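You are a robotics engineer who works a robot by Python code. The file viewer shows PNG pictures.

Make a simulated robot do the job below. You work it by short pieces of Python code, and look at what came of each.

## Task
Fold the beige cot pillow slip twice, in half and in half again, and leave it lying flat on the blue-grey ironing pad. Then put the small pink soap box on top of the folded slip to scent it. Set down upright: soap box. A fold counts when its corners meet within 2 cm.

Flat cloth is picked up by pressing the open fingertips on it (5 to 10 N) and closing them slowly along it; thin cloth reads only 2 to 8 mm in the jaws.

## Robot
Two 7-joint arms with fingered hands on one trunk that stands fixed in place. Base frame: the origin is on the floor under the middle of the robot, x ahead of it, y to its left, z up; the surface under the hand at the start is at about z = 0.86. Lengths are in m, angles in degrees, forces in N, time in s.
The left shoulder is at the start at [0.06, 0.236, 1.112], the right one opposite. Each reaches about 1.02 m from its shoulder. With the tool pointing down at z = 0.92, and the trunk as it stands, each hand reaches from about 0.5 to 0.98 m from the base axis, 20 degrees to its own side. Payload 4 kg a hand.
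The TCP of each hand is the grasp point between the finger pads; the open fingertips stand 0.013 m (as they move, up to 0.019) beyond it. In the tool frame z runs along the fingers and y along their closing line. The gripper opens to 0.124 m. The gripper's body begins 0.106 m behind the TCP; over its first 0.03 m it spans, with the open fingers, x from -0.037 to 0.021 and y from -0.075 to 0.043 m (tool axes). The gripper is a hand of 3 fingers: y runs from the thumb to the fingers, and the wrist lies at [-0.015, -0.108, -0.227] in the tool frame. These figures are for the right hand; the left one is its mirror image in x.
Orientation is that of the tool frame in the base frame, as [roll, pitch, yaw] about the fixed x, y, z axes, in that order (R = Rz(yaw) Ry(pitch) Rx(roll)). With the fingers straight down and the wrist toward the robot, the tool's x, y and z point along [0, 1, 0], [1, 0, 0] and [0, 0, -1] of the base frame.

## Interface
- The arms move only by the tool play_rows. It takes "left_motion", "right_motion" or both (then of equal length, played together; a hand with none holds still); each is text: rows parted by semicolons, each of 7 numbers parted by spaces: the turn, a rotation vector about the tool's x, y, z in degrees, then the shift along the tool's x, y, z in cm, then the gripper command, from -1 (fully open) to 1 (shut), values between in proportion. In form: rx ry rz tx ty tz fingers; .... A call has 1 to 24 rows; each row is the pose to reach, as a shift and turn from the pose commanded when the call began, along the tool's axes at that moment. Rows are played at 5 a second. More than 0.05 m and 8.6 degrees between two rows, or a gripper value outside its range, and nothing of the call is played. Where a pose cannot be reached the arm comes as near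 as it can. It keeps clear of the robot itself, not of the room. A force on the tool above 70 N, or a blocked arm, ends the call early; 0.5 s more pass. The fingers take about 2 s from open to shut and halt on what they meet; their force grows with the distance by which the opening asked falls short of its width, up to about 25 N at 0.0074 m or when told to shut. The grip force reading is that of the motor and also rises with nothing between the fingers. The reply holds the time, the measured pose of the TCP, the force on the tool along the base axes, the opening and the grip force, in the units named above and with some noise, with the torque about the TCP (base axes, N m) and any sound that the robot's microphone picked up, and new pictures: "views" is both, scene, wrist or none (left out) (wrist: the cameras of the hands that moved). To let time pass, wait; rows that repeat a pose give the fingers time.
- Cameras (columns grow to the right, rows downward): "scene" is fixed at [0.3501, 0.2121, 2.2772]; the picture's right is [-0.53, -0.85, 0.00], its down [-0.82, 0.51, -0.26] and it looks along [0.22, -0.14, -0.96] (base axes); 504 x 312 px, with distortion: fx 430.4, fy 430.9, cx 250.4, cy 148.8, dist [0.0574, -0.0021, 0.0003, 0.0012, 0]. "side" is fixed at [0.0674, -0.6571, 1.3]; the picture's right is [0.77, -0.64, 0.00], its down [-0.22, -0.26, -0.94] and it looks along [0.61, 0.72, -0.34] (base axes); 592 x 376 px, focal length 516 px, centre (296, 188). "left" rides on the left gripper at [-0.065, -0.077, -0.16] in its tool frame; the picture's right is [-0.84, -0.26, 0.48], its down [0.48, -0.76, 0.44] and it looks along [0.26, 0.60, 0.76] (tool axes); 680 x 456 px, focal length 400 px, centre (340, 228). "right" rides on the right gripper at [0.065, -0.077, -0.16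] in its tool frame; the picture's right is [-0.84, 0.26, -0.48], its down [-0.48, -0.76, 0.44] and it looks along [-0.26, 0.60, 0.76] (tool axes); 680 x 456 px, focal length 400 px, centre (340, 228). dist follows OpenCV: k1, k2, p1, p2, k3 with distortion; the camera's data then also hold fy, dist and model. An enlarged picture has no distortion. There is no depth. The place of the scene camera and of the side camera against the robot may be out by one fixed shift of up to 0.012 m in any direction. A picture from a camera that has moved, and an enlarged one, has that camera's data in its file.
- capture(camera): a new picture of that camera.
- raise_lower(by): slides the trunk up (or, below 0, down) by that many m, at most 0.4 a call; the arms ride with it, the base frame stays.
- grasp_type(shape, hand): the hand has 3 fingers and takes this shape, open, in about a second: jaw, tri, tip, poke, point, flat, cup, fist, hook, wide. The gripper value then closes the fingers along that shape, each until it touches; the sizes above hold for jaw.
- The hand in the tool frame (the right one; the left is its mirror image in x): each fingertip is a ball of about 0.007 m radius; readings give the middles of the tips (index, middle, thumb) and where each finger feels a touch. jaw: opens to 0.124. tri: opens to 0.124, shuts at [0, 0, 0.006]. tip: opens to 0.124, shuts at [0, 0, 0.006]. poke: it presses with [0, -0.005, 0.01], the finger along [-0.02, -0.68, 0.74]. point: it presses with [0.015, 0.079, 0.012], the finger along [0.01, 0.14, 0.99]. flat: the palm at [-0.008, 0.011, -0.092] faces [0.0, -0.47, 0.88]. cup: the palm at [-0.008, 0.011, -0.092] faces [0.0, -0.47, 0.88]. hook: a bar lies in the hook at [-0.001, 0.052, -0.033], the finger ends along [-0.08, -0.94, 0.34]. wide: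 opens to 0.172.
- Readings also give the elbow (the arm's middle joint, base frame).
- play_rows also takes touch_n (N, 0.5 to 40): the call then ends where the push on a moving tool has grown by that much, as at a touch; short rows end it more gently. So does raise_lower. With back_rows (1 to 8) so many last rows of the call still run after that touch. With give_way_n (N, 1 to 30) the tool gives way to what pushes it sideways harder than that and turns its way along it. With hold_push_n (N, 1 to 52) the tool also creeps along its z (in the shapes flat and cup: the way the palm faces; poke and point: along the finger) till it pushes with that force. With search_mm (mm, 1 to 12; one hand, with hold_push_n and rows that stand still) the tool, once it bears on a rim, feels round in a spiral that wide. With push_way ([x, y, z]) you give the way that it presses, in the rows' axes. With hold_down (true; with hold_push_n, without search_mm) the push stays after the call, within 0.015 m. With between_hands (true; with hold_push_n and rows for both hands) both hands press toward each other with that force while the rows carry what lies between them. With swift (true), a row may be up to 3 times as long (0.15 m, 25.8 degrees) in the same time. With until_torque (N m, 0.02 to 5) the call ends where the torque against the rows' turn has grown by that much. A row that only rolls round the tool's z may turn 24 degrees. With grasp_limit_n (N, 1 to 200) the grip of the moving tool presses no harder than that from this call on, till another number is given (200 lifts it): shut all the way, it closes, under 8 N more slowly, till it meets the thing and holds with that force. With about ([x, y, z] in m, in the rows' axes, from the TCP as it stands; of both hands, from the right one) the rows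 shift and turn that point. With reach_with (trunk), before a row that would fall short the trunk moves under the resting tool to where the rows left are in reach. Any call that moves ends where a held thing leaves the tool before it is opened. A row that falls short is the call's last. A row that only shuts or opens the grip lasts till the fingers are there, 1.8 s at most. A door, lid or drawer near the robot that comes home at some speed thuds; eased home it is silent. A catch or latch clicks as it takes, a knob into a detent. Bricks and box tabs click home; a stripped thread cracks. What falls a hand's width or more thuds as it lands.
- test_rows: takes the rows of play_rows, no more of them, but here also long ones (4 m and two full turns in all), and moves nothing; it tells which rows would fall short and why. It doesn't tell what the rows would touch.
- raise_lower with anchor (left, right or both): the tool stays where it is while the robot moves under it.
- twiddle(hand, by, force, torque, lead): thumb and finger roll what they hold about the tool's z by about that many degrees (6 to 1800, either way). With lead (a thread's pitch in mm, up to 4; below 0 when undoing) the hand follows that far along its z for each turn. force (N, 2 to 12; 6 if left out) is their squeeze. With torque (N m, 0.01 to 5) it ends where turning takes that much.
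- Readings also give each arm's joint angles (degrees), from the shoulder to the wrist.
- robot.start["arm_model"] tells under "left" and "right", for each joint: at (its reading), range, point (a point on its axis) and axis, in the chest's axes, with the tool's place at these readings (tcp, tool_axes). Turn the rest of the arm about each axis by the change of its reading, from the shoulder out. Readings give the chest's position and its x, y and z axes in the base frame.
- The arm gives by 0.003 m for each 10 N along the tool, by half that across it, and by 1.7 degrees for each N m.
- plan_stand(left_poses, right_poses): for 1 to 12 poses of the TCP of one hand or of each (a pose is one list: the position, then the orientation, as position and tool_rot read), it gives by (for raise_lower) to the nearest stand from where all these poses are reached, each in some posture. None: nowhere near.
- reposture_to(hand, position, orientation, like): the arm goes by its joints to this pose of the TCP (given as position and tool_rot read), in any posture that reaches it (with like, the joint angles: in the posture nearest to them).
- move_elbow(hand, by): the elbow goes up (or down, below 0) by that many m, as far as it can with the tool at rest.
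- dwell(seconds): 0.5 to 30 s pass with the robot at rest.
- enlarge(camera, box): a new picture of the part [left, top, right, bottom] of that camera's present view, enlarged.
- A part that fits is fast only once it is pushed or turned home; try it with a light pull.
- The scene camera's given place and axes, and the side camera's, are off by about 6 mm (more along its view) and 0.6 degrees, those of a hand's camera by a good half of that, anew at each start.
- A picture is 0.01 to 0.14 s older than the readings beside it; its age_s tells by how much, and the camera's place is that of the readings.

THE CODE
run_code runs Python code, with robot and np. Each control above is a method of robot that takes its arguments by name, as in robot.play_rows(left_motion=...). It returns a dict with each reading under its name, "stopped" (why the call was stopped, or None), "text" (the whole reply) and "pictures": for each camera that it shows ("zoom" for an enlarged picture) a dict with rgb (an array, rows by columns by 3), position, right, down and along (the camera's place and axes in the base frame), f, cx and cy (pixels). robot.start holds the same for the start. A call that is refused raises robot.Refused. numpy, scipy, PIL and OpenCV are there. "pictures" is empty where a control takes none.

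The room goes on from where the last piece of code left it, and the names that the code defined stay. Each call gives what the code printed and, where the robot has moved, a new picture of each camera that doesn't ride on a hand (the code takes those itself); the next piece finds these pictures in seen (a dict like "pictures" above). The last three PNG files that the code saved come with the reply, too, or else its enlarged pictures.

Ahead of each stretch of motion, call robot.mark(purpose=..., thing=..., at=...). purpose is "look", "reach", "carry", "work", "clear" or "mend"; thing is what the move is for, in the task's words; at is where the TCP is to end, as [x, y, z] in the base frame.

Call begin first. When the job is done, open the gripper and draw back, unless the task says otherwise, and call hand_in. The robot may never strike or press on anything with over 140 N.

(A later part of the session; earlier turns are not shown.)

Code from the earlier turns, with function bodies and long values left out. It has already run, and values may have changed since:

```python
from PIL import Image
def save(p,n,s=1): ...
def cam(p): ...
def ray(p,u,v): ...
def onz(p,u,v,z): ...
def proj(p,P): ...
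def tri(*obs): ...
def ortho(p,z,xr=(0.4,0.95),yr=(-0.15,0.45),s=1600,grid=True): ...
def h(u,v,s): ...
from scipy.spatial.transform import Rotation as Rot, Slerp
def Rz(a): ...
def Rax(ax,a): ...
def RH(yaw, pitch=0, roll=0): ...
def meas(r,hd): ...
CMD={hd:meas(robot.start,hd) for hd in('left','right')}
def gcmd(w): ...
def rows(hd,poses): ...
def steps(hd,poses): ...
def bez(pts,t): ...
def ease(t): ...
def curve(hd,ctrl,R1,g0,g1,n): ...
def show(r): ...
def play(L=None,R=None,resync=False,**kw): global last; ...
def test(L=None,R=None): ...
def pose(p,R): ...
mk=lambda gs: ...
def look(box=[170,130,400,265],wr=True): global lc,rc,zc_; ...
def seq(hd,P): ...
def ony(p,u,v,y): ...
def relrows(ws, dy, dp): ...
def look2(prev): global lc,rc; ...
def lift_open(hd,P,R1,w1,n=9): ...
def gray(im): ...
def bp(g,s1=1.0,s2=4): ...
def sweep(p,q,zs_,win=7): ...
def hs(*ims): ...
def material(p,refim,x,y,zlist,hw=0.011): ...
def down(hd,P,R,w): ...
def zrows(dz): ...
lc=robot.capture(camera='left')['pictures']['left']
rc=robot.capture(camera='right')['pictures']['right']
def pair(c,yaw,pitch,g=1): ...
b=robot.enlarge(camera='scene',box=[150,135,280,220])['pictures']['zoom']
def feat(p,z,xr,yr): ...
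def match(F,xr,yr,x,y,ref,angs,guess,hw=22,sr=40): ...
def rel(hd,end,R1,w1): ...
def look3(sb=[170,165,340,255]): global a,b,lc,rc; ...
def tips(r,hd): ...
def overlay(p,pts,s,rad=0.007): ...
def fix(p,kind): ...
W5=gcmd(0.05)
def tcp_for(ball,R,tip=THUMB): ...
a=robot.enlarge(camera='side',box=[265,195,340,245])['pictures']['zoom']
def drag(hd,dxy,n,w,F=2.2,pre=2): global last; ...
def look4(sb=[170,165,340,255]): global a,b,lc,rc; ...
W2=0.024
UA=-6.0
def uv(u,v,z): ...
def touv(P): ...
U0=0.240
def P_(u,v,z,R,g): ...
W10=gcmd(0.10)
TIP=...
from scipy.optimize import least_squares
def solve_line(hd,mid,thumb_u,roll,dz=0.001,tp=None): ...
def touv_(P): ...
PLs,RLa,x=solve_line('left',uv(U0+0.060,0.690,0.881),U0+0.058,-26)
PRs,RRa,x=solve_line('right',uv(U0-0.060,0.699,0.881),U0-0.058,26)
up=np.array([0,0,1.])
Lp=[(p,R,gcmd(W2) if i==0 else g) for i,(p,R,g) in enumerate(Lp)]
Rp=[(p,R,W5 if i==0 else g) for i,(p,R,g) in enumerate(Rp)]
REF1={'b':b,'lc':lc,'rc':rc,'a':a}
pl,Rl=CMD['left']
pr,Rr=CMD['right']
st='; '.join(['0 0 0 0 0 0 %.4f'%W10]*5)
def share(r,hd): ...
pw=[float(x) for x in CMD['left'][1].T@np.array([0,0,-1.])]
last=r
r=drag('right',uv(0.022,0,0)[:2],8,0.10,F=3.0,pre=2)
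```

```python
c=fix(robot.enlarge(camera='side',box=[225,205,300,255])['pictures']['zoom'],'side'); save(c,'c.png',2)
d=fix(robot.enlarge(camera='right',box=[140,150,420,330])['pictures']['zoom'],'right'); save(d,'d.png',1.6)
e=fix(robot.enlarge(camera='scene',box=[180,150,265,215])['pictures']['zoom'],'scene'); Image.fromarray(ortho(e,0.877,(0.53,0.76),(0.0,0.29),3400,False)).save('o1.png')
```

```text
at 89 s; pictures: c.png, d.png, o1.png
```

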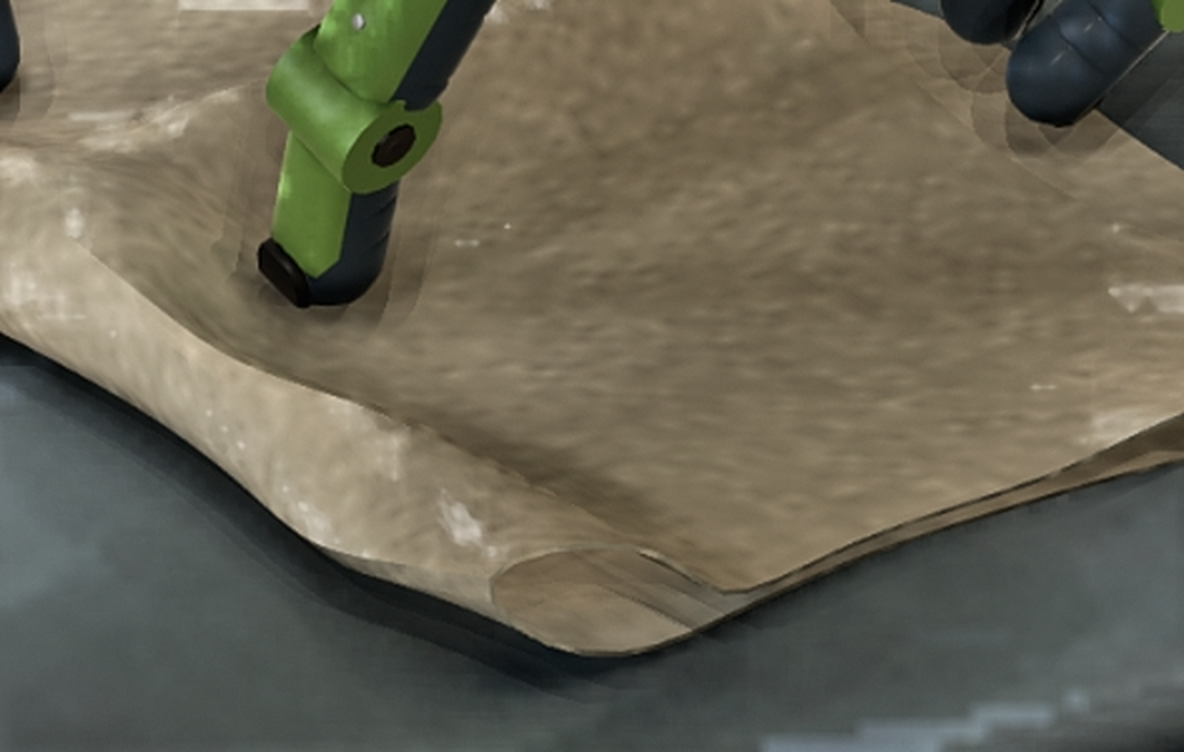

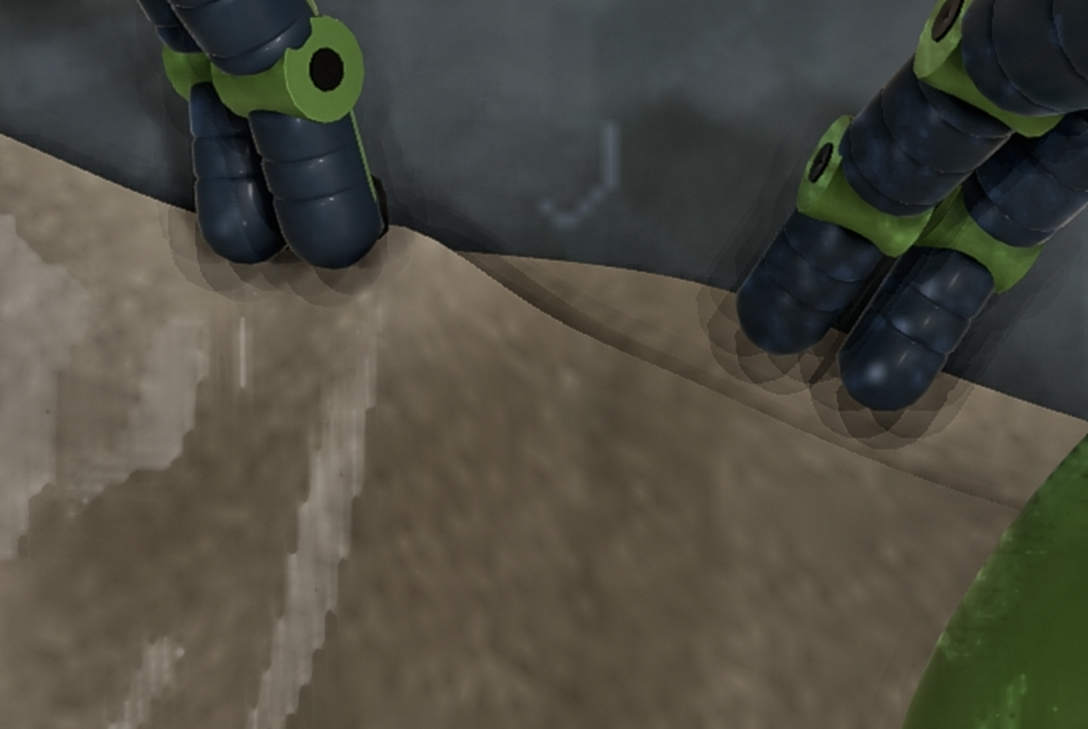

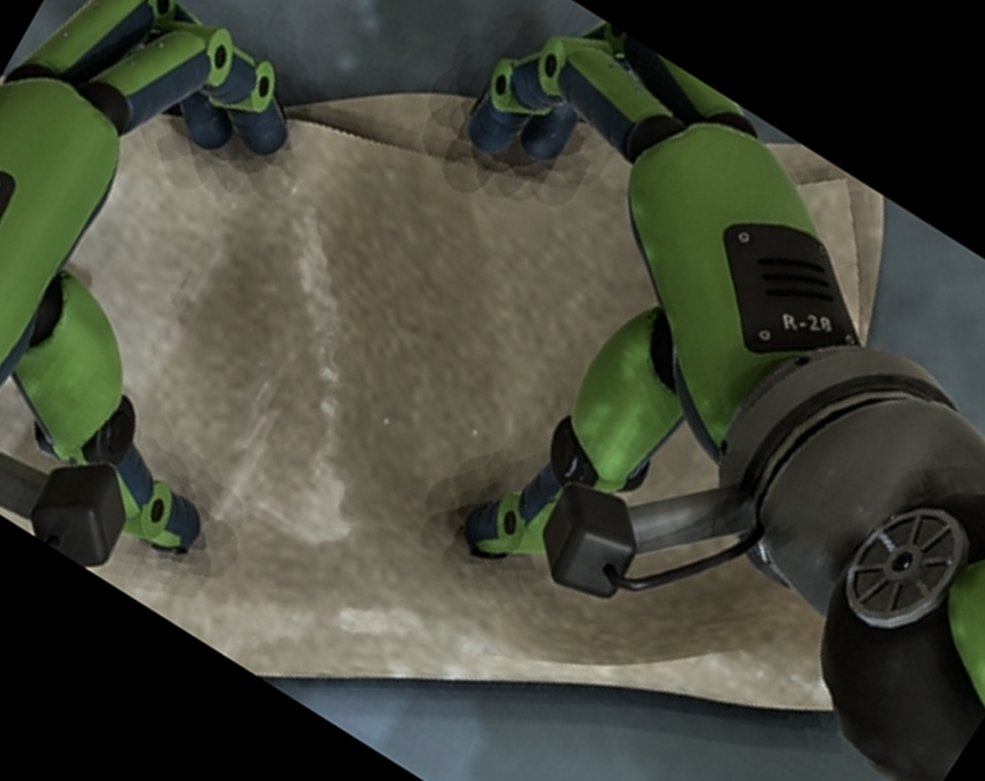

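```python
def edge_z(p,pts_px,s,xy_fn):
    pass
# ortho pixel -> world for the last scene ortho (0.877 plane, 3400 px/m)
def o2w(c_,r_): return np.array([0.76-r_/3400,0.29-c_/3400,0.877])
botS=[o2w(*q) for q in[(270,110),(300,104),(350,98),(410,94),(470,96),(520,102)]]
topS=[o2w(*q) for q in[(270,116),(300,119),(350,133),(400,148),(450,157),(520,170)]]
def curve_tri(cam,pix,s,S):
    Sd=np.array([S[i]+(S[i+1]-S[i])*t for i in range(len(S)-1) for t in np.linspace(0,1,15)])
    for q in pix:
        res=[tri((cam,*h(*q,s)),(e,*proj(e,P))) for P in Sd]; k=int(np.argmin([x[1][0] for x in res])); print(q,res[k][0].round(4),res[k][1][0])
print('bottom'); curve_tri(d,[(460,252),(540,258),(640,271),(730,293)],1.6,botS)
print('top'); curve_tri(d,[(400,226),(460,253),(540,310),(640,358),(740,400)],1.6,topS)
c=fix(robot.enlarge(camera='side',box=[255,190,315,228])['pictures']['zoom'],'side'); save(c,'c.png',2)
```

```text
bottom
(460, 252) [0.7317 0.1976 0.8696] 0.0001
(540, 258) [0.7327 0.1847 0.8709] 0.0002
(640, 271) [0.7339 0.1691 0.8711] 0.0001
(730, 293) [0.7333 0.1542 0.8711] 0.0002
top
(400, 226) [0.7237 0.2031 0.8824] 0.0
(460, 253) [0.7215 0.1933 0.8815] 0.0001
(540, 310) [0.7195 0.1807 0.8746] 0.0
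(640, 358) [0.7164 0.1647 0.872 ] 0.0002
(740, 400) [0.7137 0.1485 0.8706] 0.0
at 89 s; pictures: c.png
```

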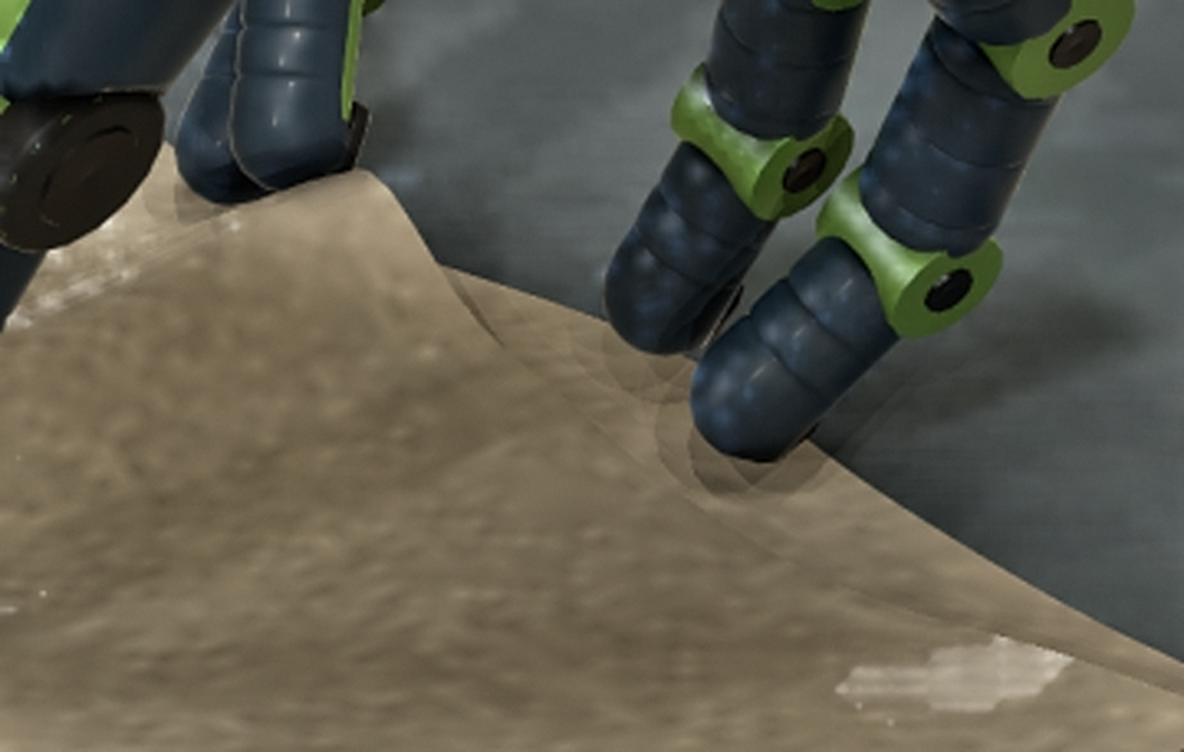

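```python
for hd in CMD: CMD[hd]=meas(last,hd)
TH10=np.array([0,-0.058,0.004])
RLc=RH(-8,14,-24); RRc=RH(-4,14,24)
robot.mark(purpose='mend',thing='beige cot pillow slip',at=list(map(float,tcp_for(uv(U0-0.058,0.553,0.881),RRc,TH10).round(3))))
def to_roll(hd,u,R):
    p=CMD[hd][0]; T=lambda z:tcp_for(uv(u,0.553,z),R,TH10)
    return curve(hd,[p+up*0.035,T(0.925),T(0.905),T(0.885)],R,W10,W10,11)
Lp=to_roll('left',U0+0.058,RLc); Rp=to_roll('right',U0-0.058,RRc)
test(Lp,Rp)
r=play(Lp,Rp)
for hd in CMD: print(hd,[touv(t) for t in tips(r,hd)])
look4()
```

```text
L steps [0.01  1.408]
R steps [0.011 1.425]
every row is in reach
left fingertips at the last pose, as now bent (base frame): [[0.691, 0.225, 0.911], [0.694, 0.24, 0.904], [0.58, 0.237, 0.883]]
right fingertips at the last pose, as now bent (base frame): [[0.68, 0.113, 0.913], [0.679, 0.097, 0.906], [0.57, 0.124, 0.886]]
t 91.8 stopped None
left position=[0.6364, 0.2395, 0.9012] tool_rot=[166.3, 24.2, 82.0] contact_force=[-0.3, -0.9, -0.9] torque=[-0.02, -0.02, 0.01] width=0.0997 grasp_force=0.1 elbow=[0.2991, 0.3937, 1.3905] joint angles=[11.9, 31.8, -4.9, 121.0, -52.0, -28.1, 37.3] fingertips=[[-0.0078, 0.0569, 0.0045], [0.009, 0.057, 0.0054], [0.0002, -0.057, 0.004]]
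right position=[0.6238, 0.1152, 0.9014] tool_rot=[166.3, -23.5, 85.9] contact_force=[0.2, 1.0, -0.4] torque=[0.02, 0.01, 0.0] width=0.0998 grasp_force=0.0 elbow=[0.3825, -0.2177, 1.346] joint angles=[-14.6, 52.6, 19.7, 114.9, -137.2, 49.7, 157.9] fingertips=[[0.0083, 0.0572, 0.0048], [-0.0094, 0.057, 0.0052], [-0.0004, -0.0575, 0.0038]]
{"left joints allow a turn about the tool's z of": [320.0, -230.0], "right joints allow a turn about the tool's z of": [180.0, -30.0]}
left [array([0.2994, 0.6641, 0.9127]), array([0.3143, 0.6649, 0.905 ]), array([0.2997, 0.5532, 0.8853])]
right [array([0.1857, 0.6649, 0.9129]), array([0.1697, 0.6653, 0.9054]), array([0.1845, 0.5532, 0.8854])]
at 92 s; pictures: scene, side, o1.png, a.png, w.png
```

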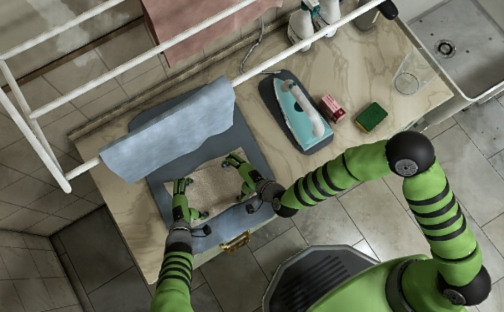

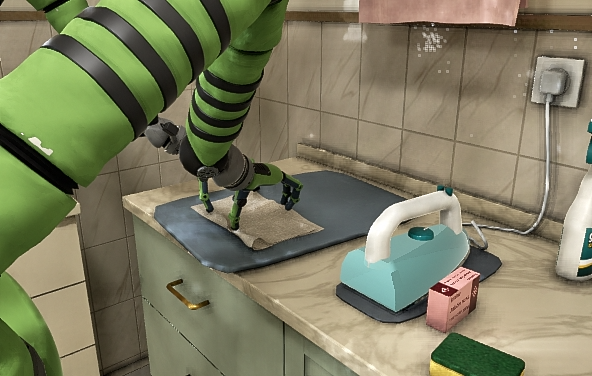

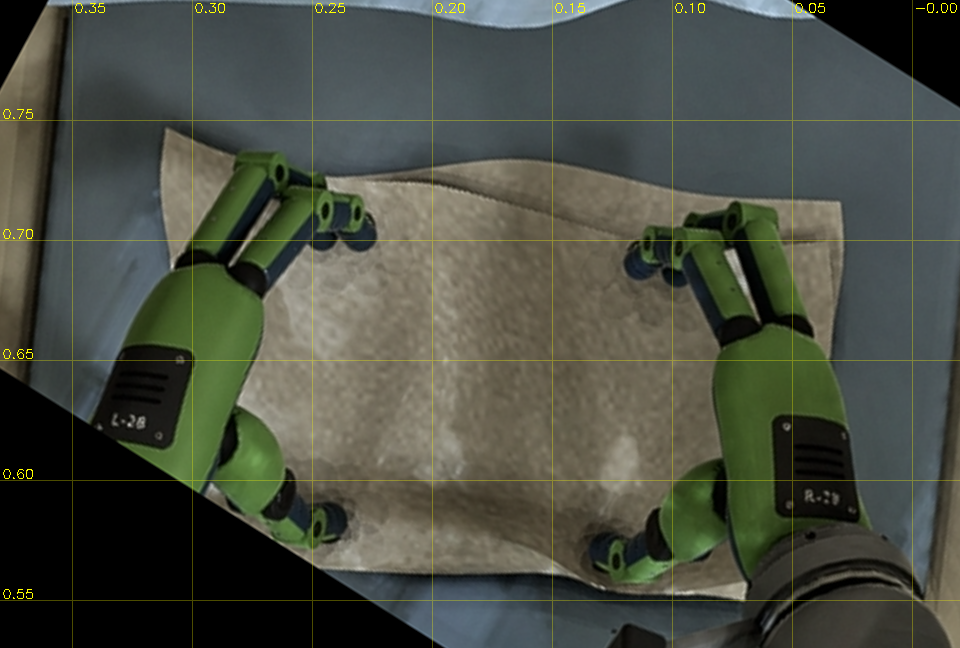

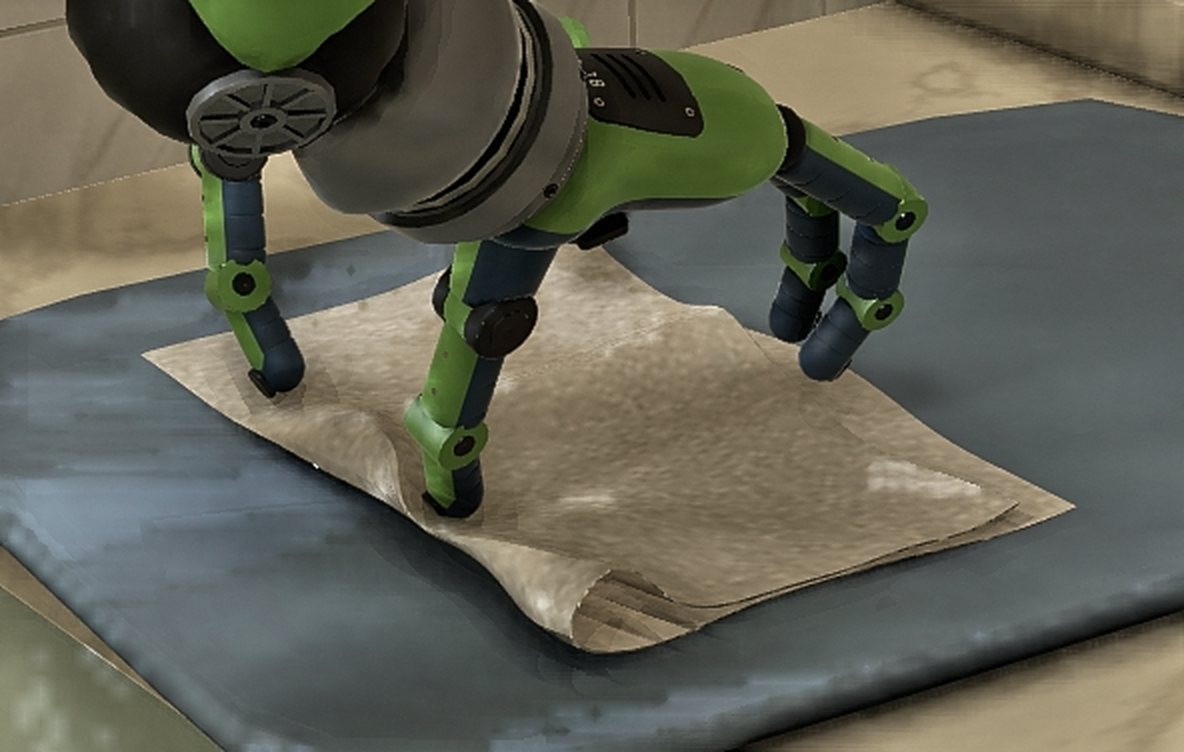

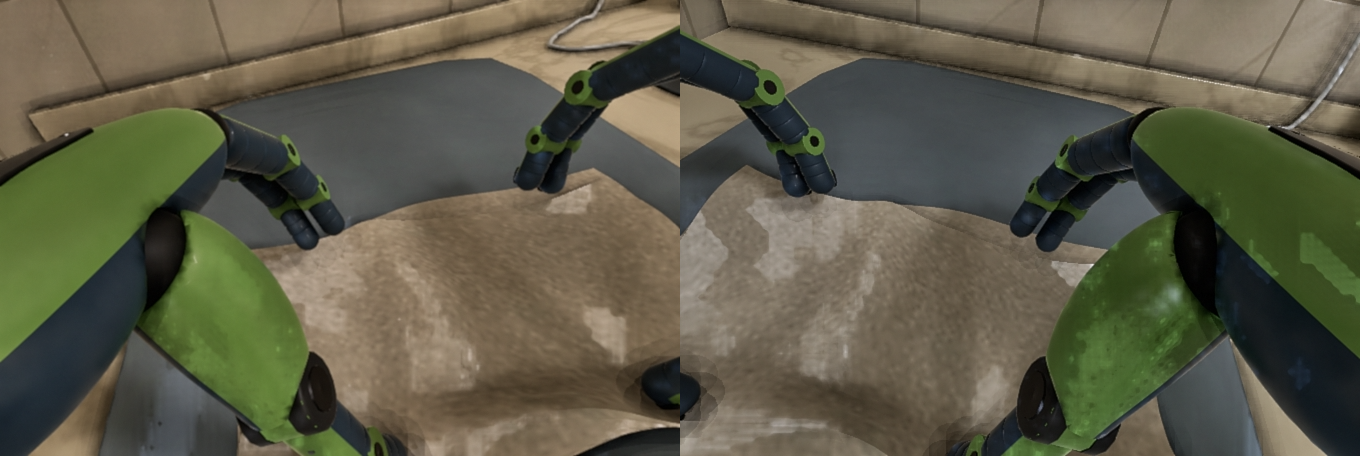

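```python
bn=fix(robot.enlarge(camera='scene',box=[150,130,280,220])['pictures']['zoom'],'scene')
A=ortho(REF1['b'],0.873,(0.66,0.76),(0.0,0.34),3400); B=ortho(bn,0.873,(0.66,0.76),(0.0,0.34),3400)
Image.fromarray(np.vstack([A,B])).save('o1.png')
d=fix(robot.enlarge(camera='right',box=[20,140,220,260])['pictures']['zoom'],'right'); save(d,'d.png',1.6)
c=fix(robot.enlarge(camera='side',box=[185,185,275,250])['pictures']['zoom'],'side'); save(c,'c.png',2)
```

```text
at 92 s; pictures: o1.png, d.png, c.png
```

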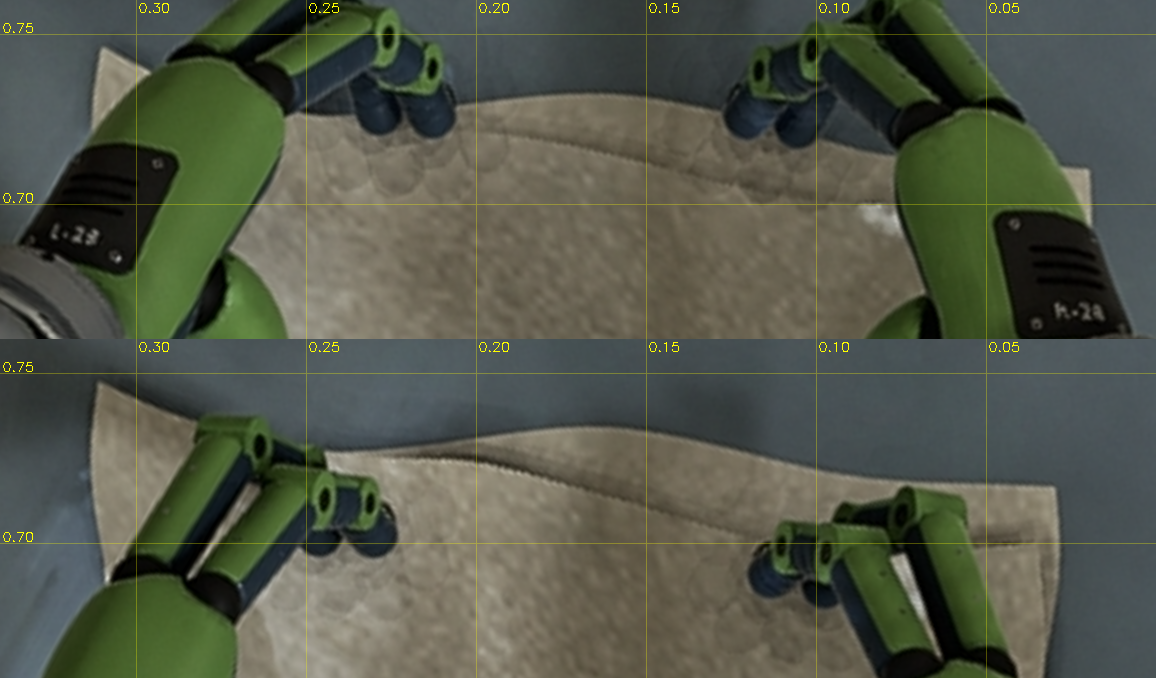

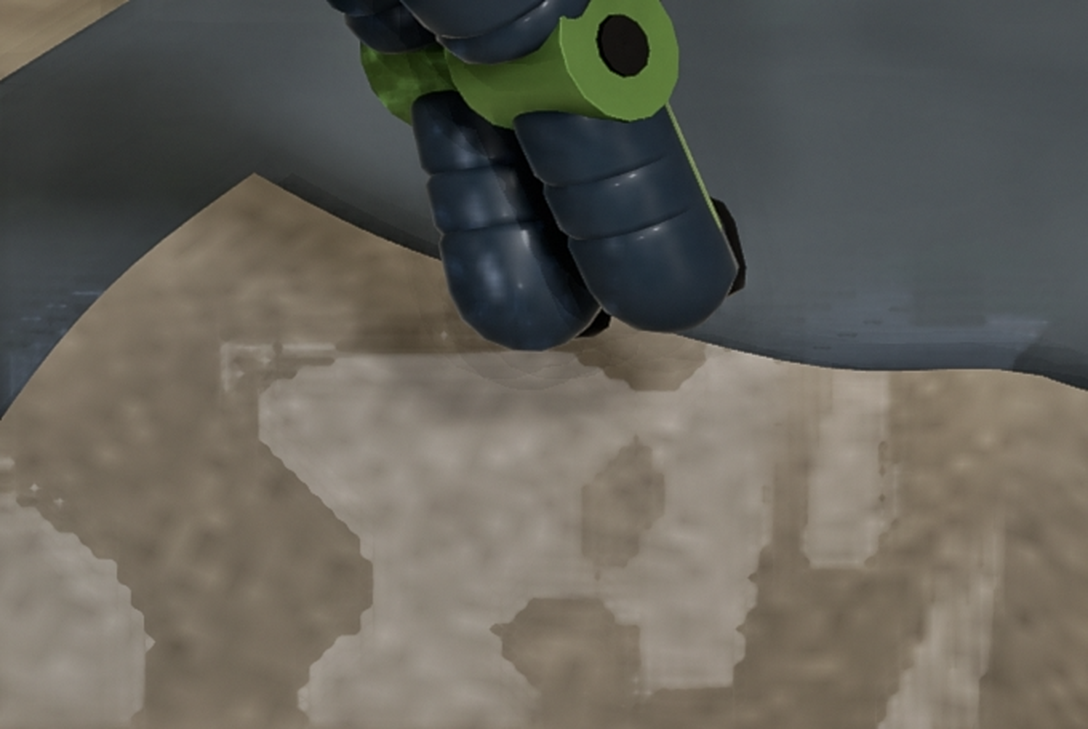

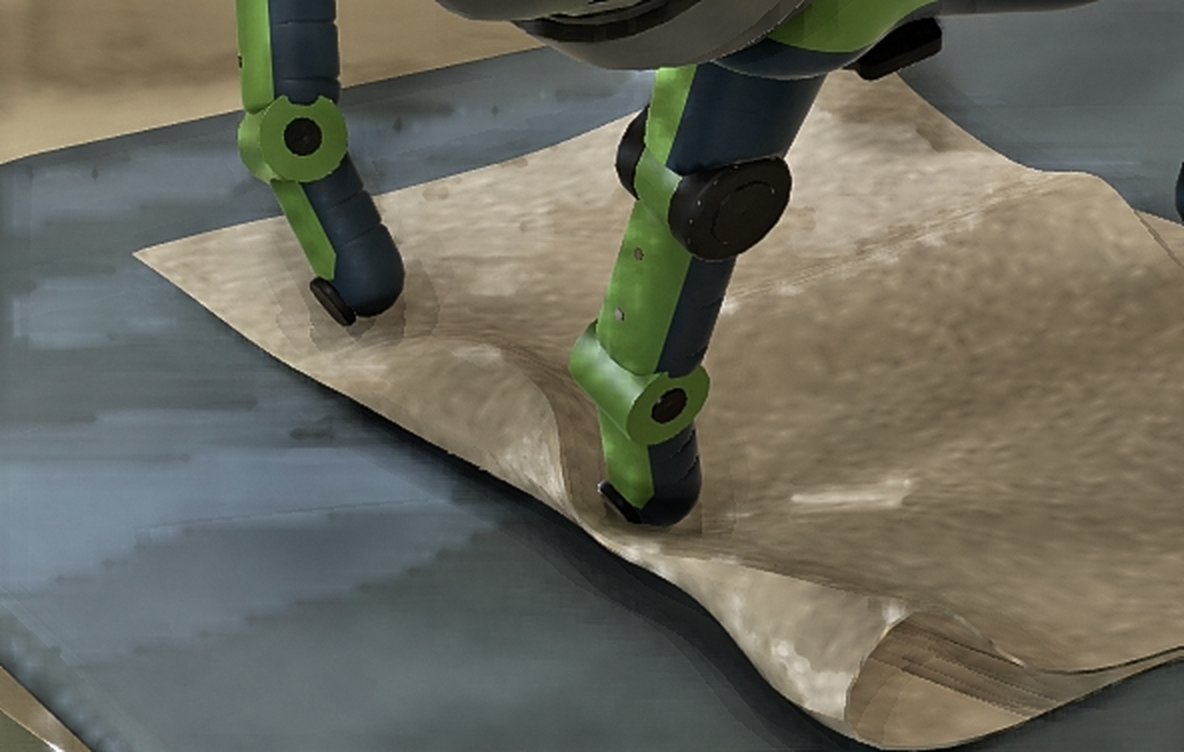

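```python
robot.mark(purpose='work',thing='beige cot pillow slip',at=list(map(float,tcp_for(uv(U0-0.040,0.548,0.881),RRc,TH10).round(3))))
def drag2(dl,dr,n,gl,gr,F,pre=0):
    global last
    out={}
    for hd,dv,g in(('left',dl,gl),('right',dr,gr)):
        R=meas(last,hd)[1]; o=[]
        for i in range(-pre+1,n+1):
            t=R.T@np.asarray(dv,float)*(ease(i/n) if i>0 else 0)*100; o.append('0 0 0 %.3f %.3f %.3f %.4f'%(*t,g))
        out[hd+'_motion']='; '.join(o)
    r=robot.play_rows(**out,hold_push_n=F); last=r; show(r)
    for hd in CMD: CMD[hd]=meas(r,hd); print(hd,[touv(t) for t in tips(r,hd)])
    return r
r=drag2(uv(-0.016,-0.004,0),uv(0.016,-0.004,0),8,W10,W10,2.2,pre=6)
look4()
```

```text
t 95.3 stopped None
left position=[0.63, 0.2207, 0.8973] tool_rot=[166.5, 24.3, 82.0] contact_force=[0.3, 0.5, 2.3] torque=[0.06, 0.13, -0.08] width=0.1007 grasp_force=0.1 elbow=[0.2996, 0.3884, 1.3941] joint angles=[9.3, 32.2, -5.7, 122.5, -47.3, -28.9, 34.0] fingertips=[[-0.0078, 0.0569, 0.0045], [0.009, 0.057, 0.0054], [0.0012, -0.0579, 0.004]]
right position=[0.6231, 0.132, 0.8981] tool_rot=[166.3, -23.5, 85.9] contact_force=[-0.8, -1.2, 2.2] torque=[-0.03, 0.08, 0.05] width=0.0982 grasp_force=0.0 elbow=[0.3876, -0.2045, 1.3396] joint angles=[-16.0, 54.5, 20.0, 113.0, -135.9, 50.5, 157.2] fingertips=[[0.0083, 0.0572, 0.0048], [-0.0094, 0.057, 0.0052], [-0.0004, -0.0575, 0.0038]]
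{'left_touch': [None, None, [0.0063, -0.0634, 0.0113]], 'right_touch': [None, None, [-0.0054, -0.0633, 0.0114]], "left joints allow a turn about the tool's z of": [320.0, -230.0], "right joints allow a turn about the tool's z of": [180.0, -30.0]}
left [array([0.2799, 0.6597, 0.9086]), array([0.2949, 0.6605, 0.9009]), array([0.2812, 0.5479, 0.8809])]
right [array([0.2024, 0.6624, 0.9096]), array([0.1863, 0.6629, 0.9021]), array([0.2011, 0.5507, 0.8821])]
at 95 s; pictures: scene, side, o1.png, a.png, w.png
```

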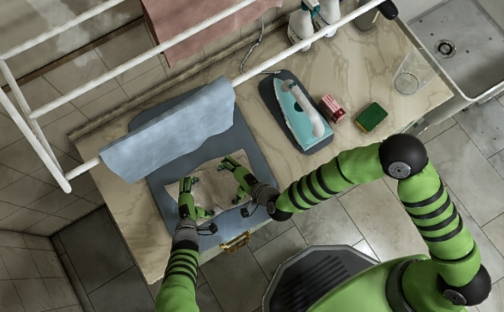

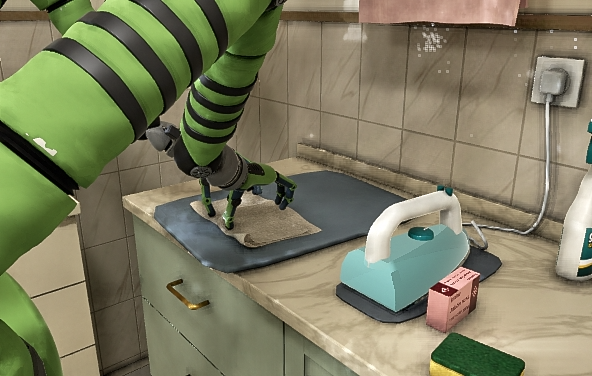

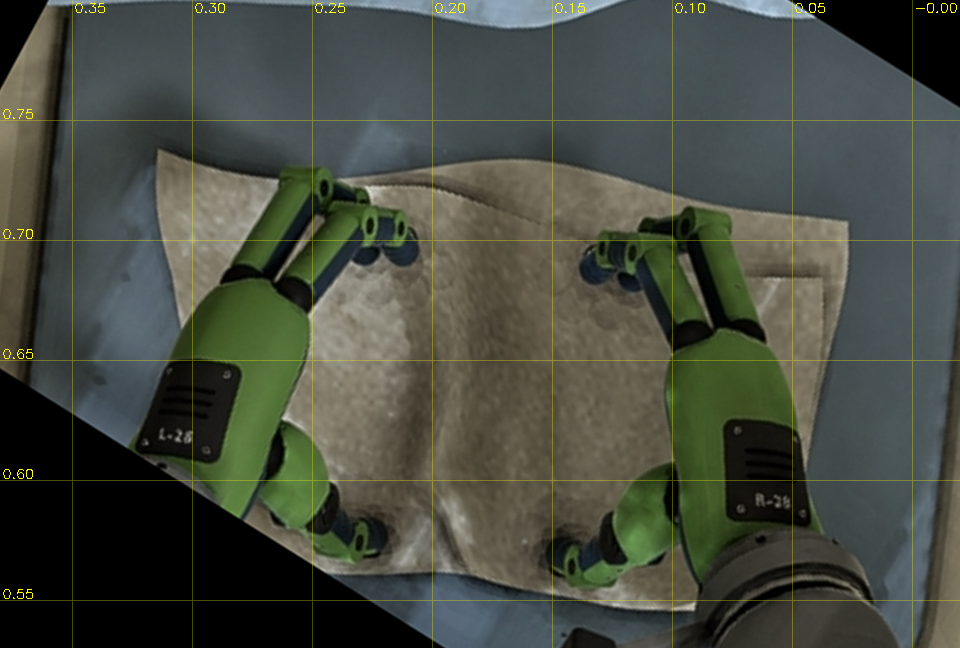

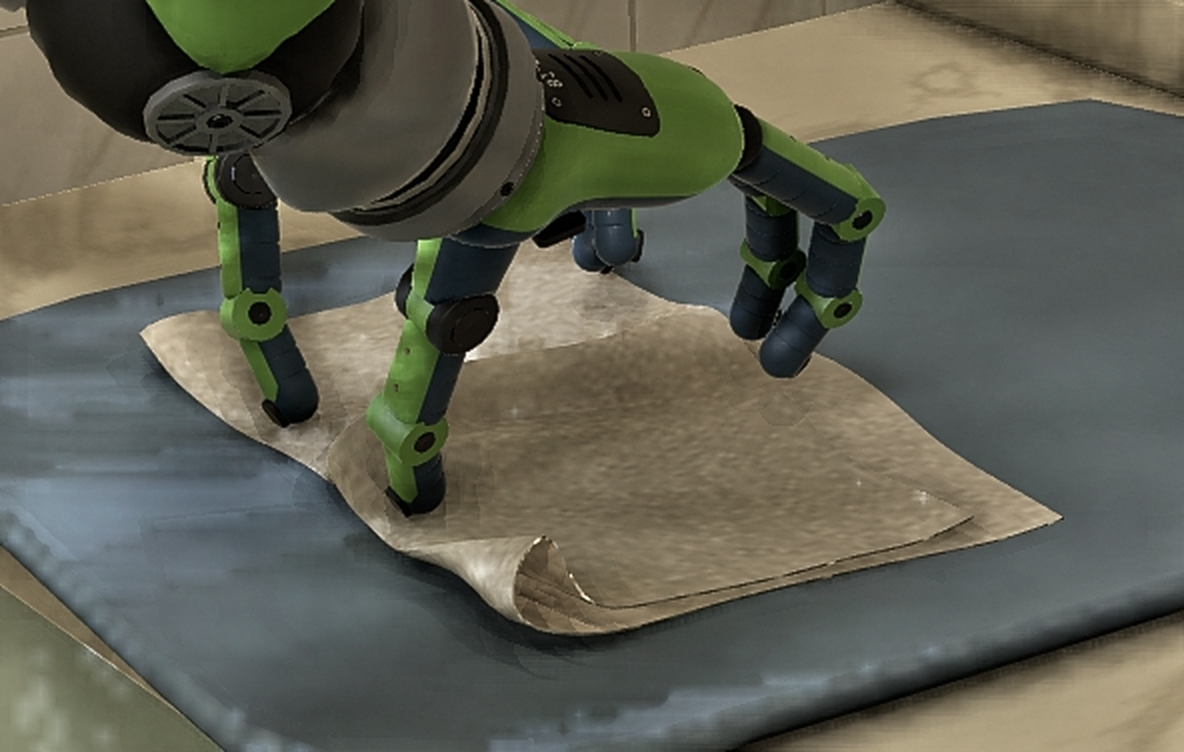

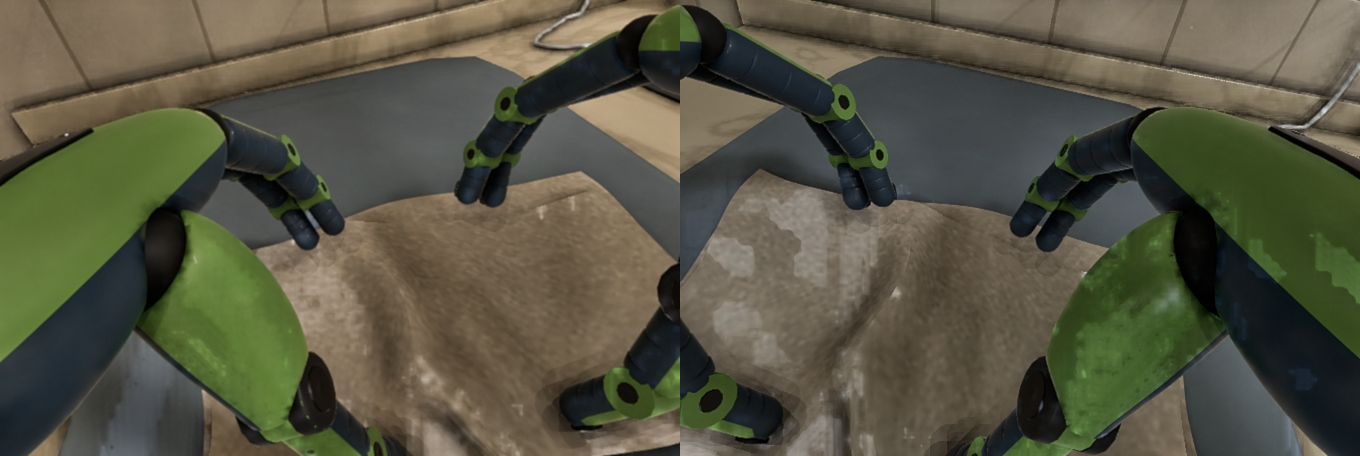

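```python
c=fix(robot.enlarge(camera='side',box=[185,200,265,250])['pictures']['zoom'],'side'); save(c,'c.png',2)
e=fix(robot.enlarge(camera='scene',box=[185,180,250,225])['pictures']['zoom'],'scene'); save(e,'e.png',2)
d=fix(robot.enlarge(camera='right',box=[60,330,300,456])['pictures']['zoom'],'right'); save(d,'d.png',1.6)
```

```text
at 95 s; pictures: c.png, e.png, d.png
```

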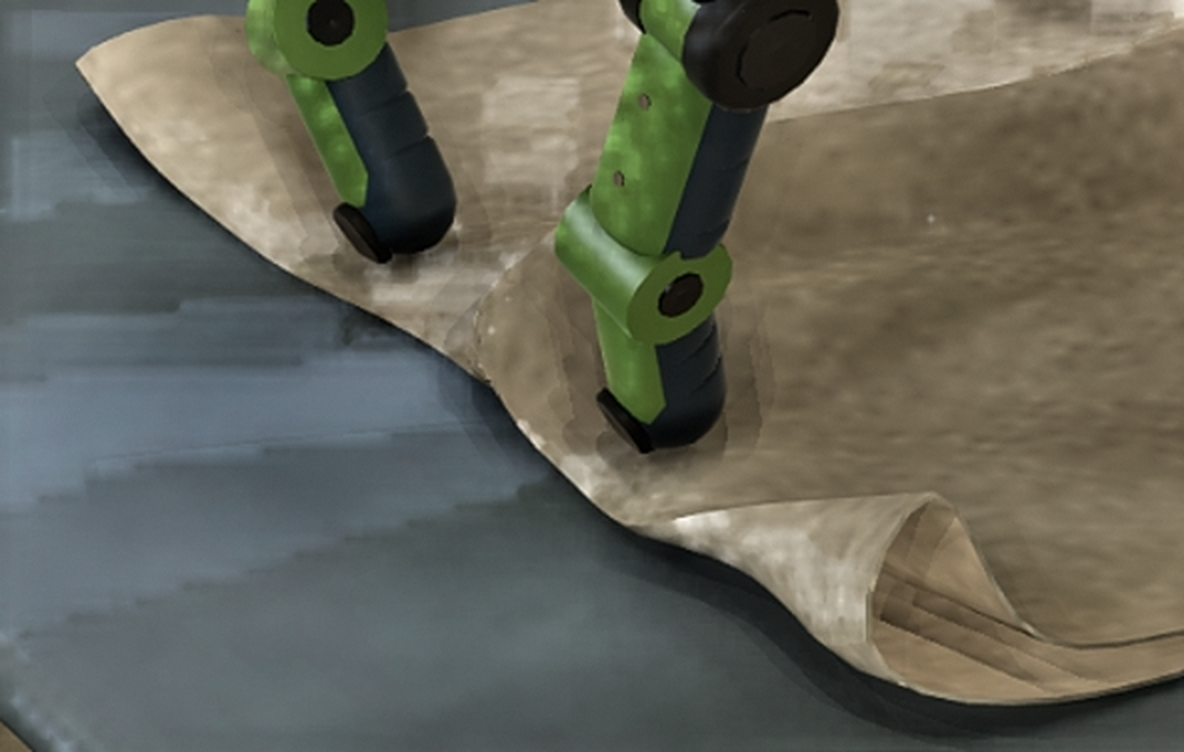

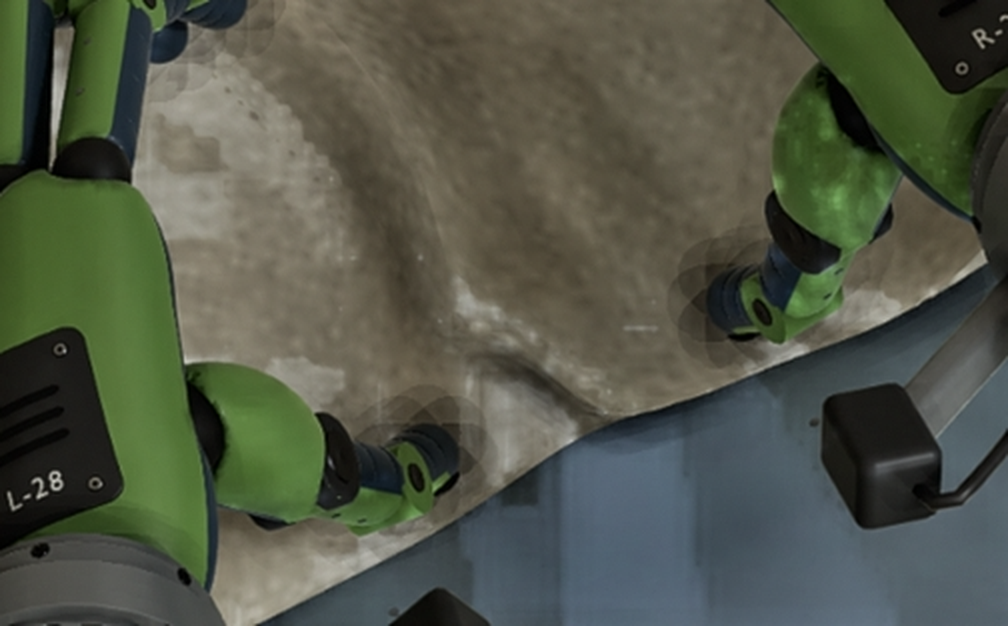

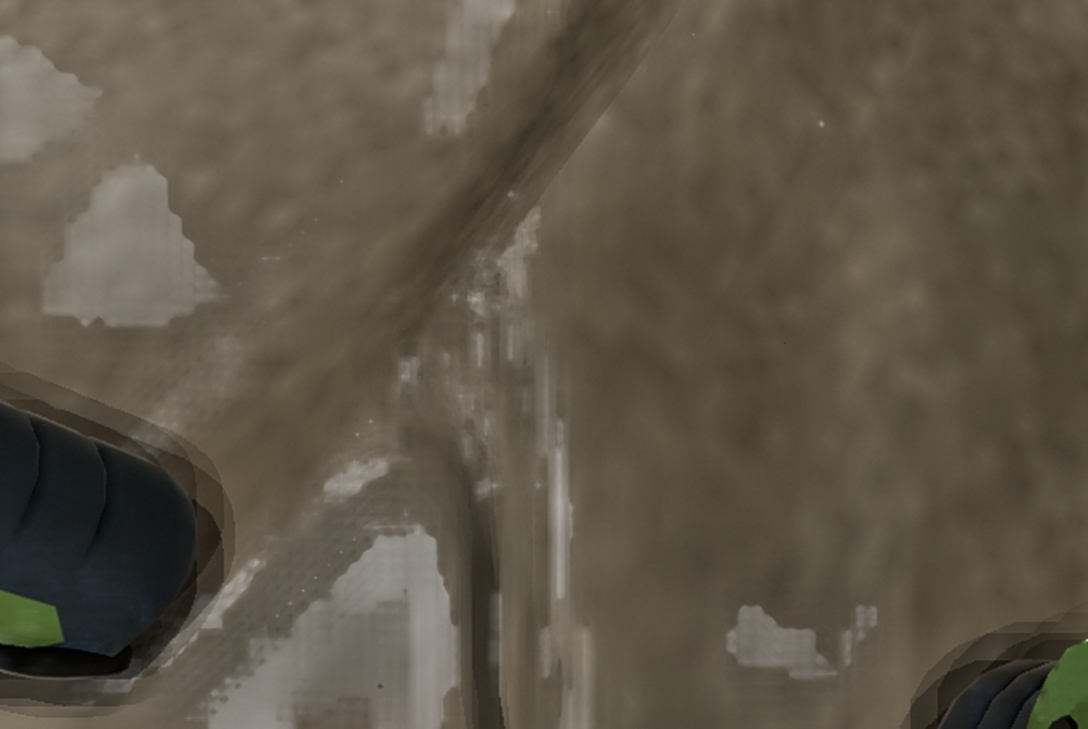

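```python
for hd in CMD: CMD[hd]=meas(last,hd)
TH5=np.array([0,-0.033,0.0073])
RLd=RH(-8,15,-14); RRd=RH(-4,15,16)
robot.mark(purpose='mend',thing='beige cot pillow slip',at=list(map(float,tcp_for(uv(0.312,0.549,0.881),RLd,TH5).round(3))))
def regrip(hd,u,v,R1,n=12):
    p,R0_=CMD[hd]; b0=p+R0_@TH10; sl=Slerp([0,1],Rot.from_matrix([R0_,R1])); out=[]
    for i in range(1,n+1):
        t=ease(i/n); f=float(np.clip((i-1.5)/6,0,1)); w=0.10+(0.05-0.10)*f
        ball=bez([b0,b0+up*0.05,uv(u,v,0.935),uv(u,v,0.90),uv(u,v,0.885)],t); R=sl(t).as_matrix()
        out.append((ball-R@(TH10+(TH5-TH10)*f),R,gcmd(w)))
    return out
Lp=regrip('left',0.312,0.549,RLd); Rp=regrip('right',0.168,0.548,RRd)
test(Lp,Rp); r=play(Lp,Rp)
for hd in CMD: print(hd,[touv(t) for t in tips(r,hd)])
look4()
```

```text
L steps [0.011 1.078]
R steps [0.011 0.788]
every row is in reach
left fingertips at the last pose, as now bent (base frame): [[0.665, 0.24, 0.911], [0.667, 0.256, 0.907], [0.555, 0.257, 0.88]]
right fingertips at the last pose, as now bent (base frame): [[0.648, 0.105, 0.911], [0.647, 0.089, 0.906], [0.537, 0.113, 0.881]]
t 98.3 stopped None
left position=[0.6098, 0.2531, 0.8998] tool_rot=[165.0, 13.9, 82.0] contact_force=[0.4, 0.0, 0.5] torque=[-0.02, 0.01, 0.02] width=0.0506 grasp_force=0.0 elbow=[0.2865, 0.3646, 1.4129] joint angles=[2.8, 28.8, -13.7, 128.1, -36.0, -31.0, 17.6] fingertips=[[-0.0077, 0.0321, 0.0056], [0.0086, 0.032, 0.0041], [-0.0002, -0.033, 0.0074]]
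right position=[0.5917, 0.1036, 0.8981] tool_rot=[165.0, -16.3, 85.7] contact_force=[0.2, 0.4, -0.3] torque=[-0.04, 0.0, -0.01] width=0.0503 grasp_force=0.1 elbow=[0.3703, -0.1989, 1.3557] joint angles=[-18.6, 51.6, 19.0, 118.6, -130.9, 55.5, 152.8] fingertips=[[0.0082, 0.0315, 0.0042], [-0.0094, 0.0317, 0.0049], [-0.0006, -0.0328, 0.0074]]
{"left joints allow a turn about the tool's z of": [320.0, -70.0], "right joints allow a turn about the tool's z of": [180.0, -360.0]}
left [array([0.3075, 0.6122, 0.9045]), array([0.3237, 0.6123, 0.9019]), array([0.3125, 0.5499, 0.8846])]
right [array([0.1725, 0.6089, 0.9043]), array([0.1558, 0.6098, 0.8988]), array([0.1678, 0.5478, 0.8829])]
at 99 s; pictures: scene, side, o1.png, a.png, w.png
```

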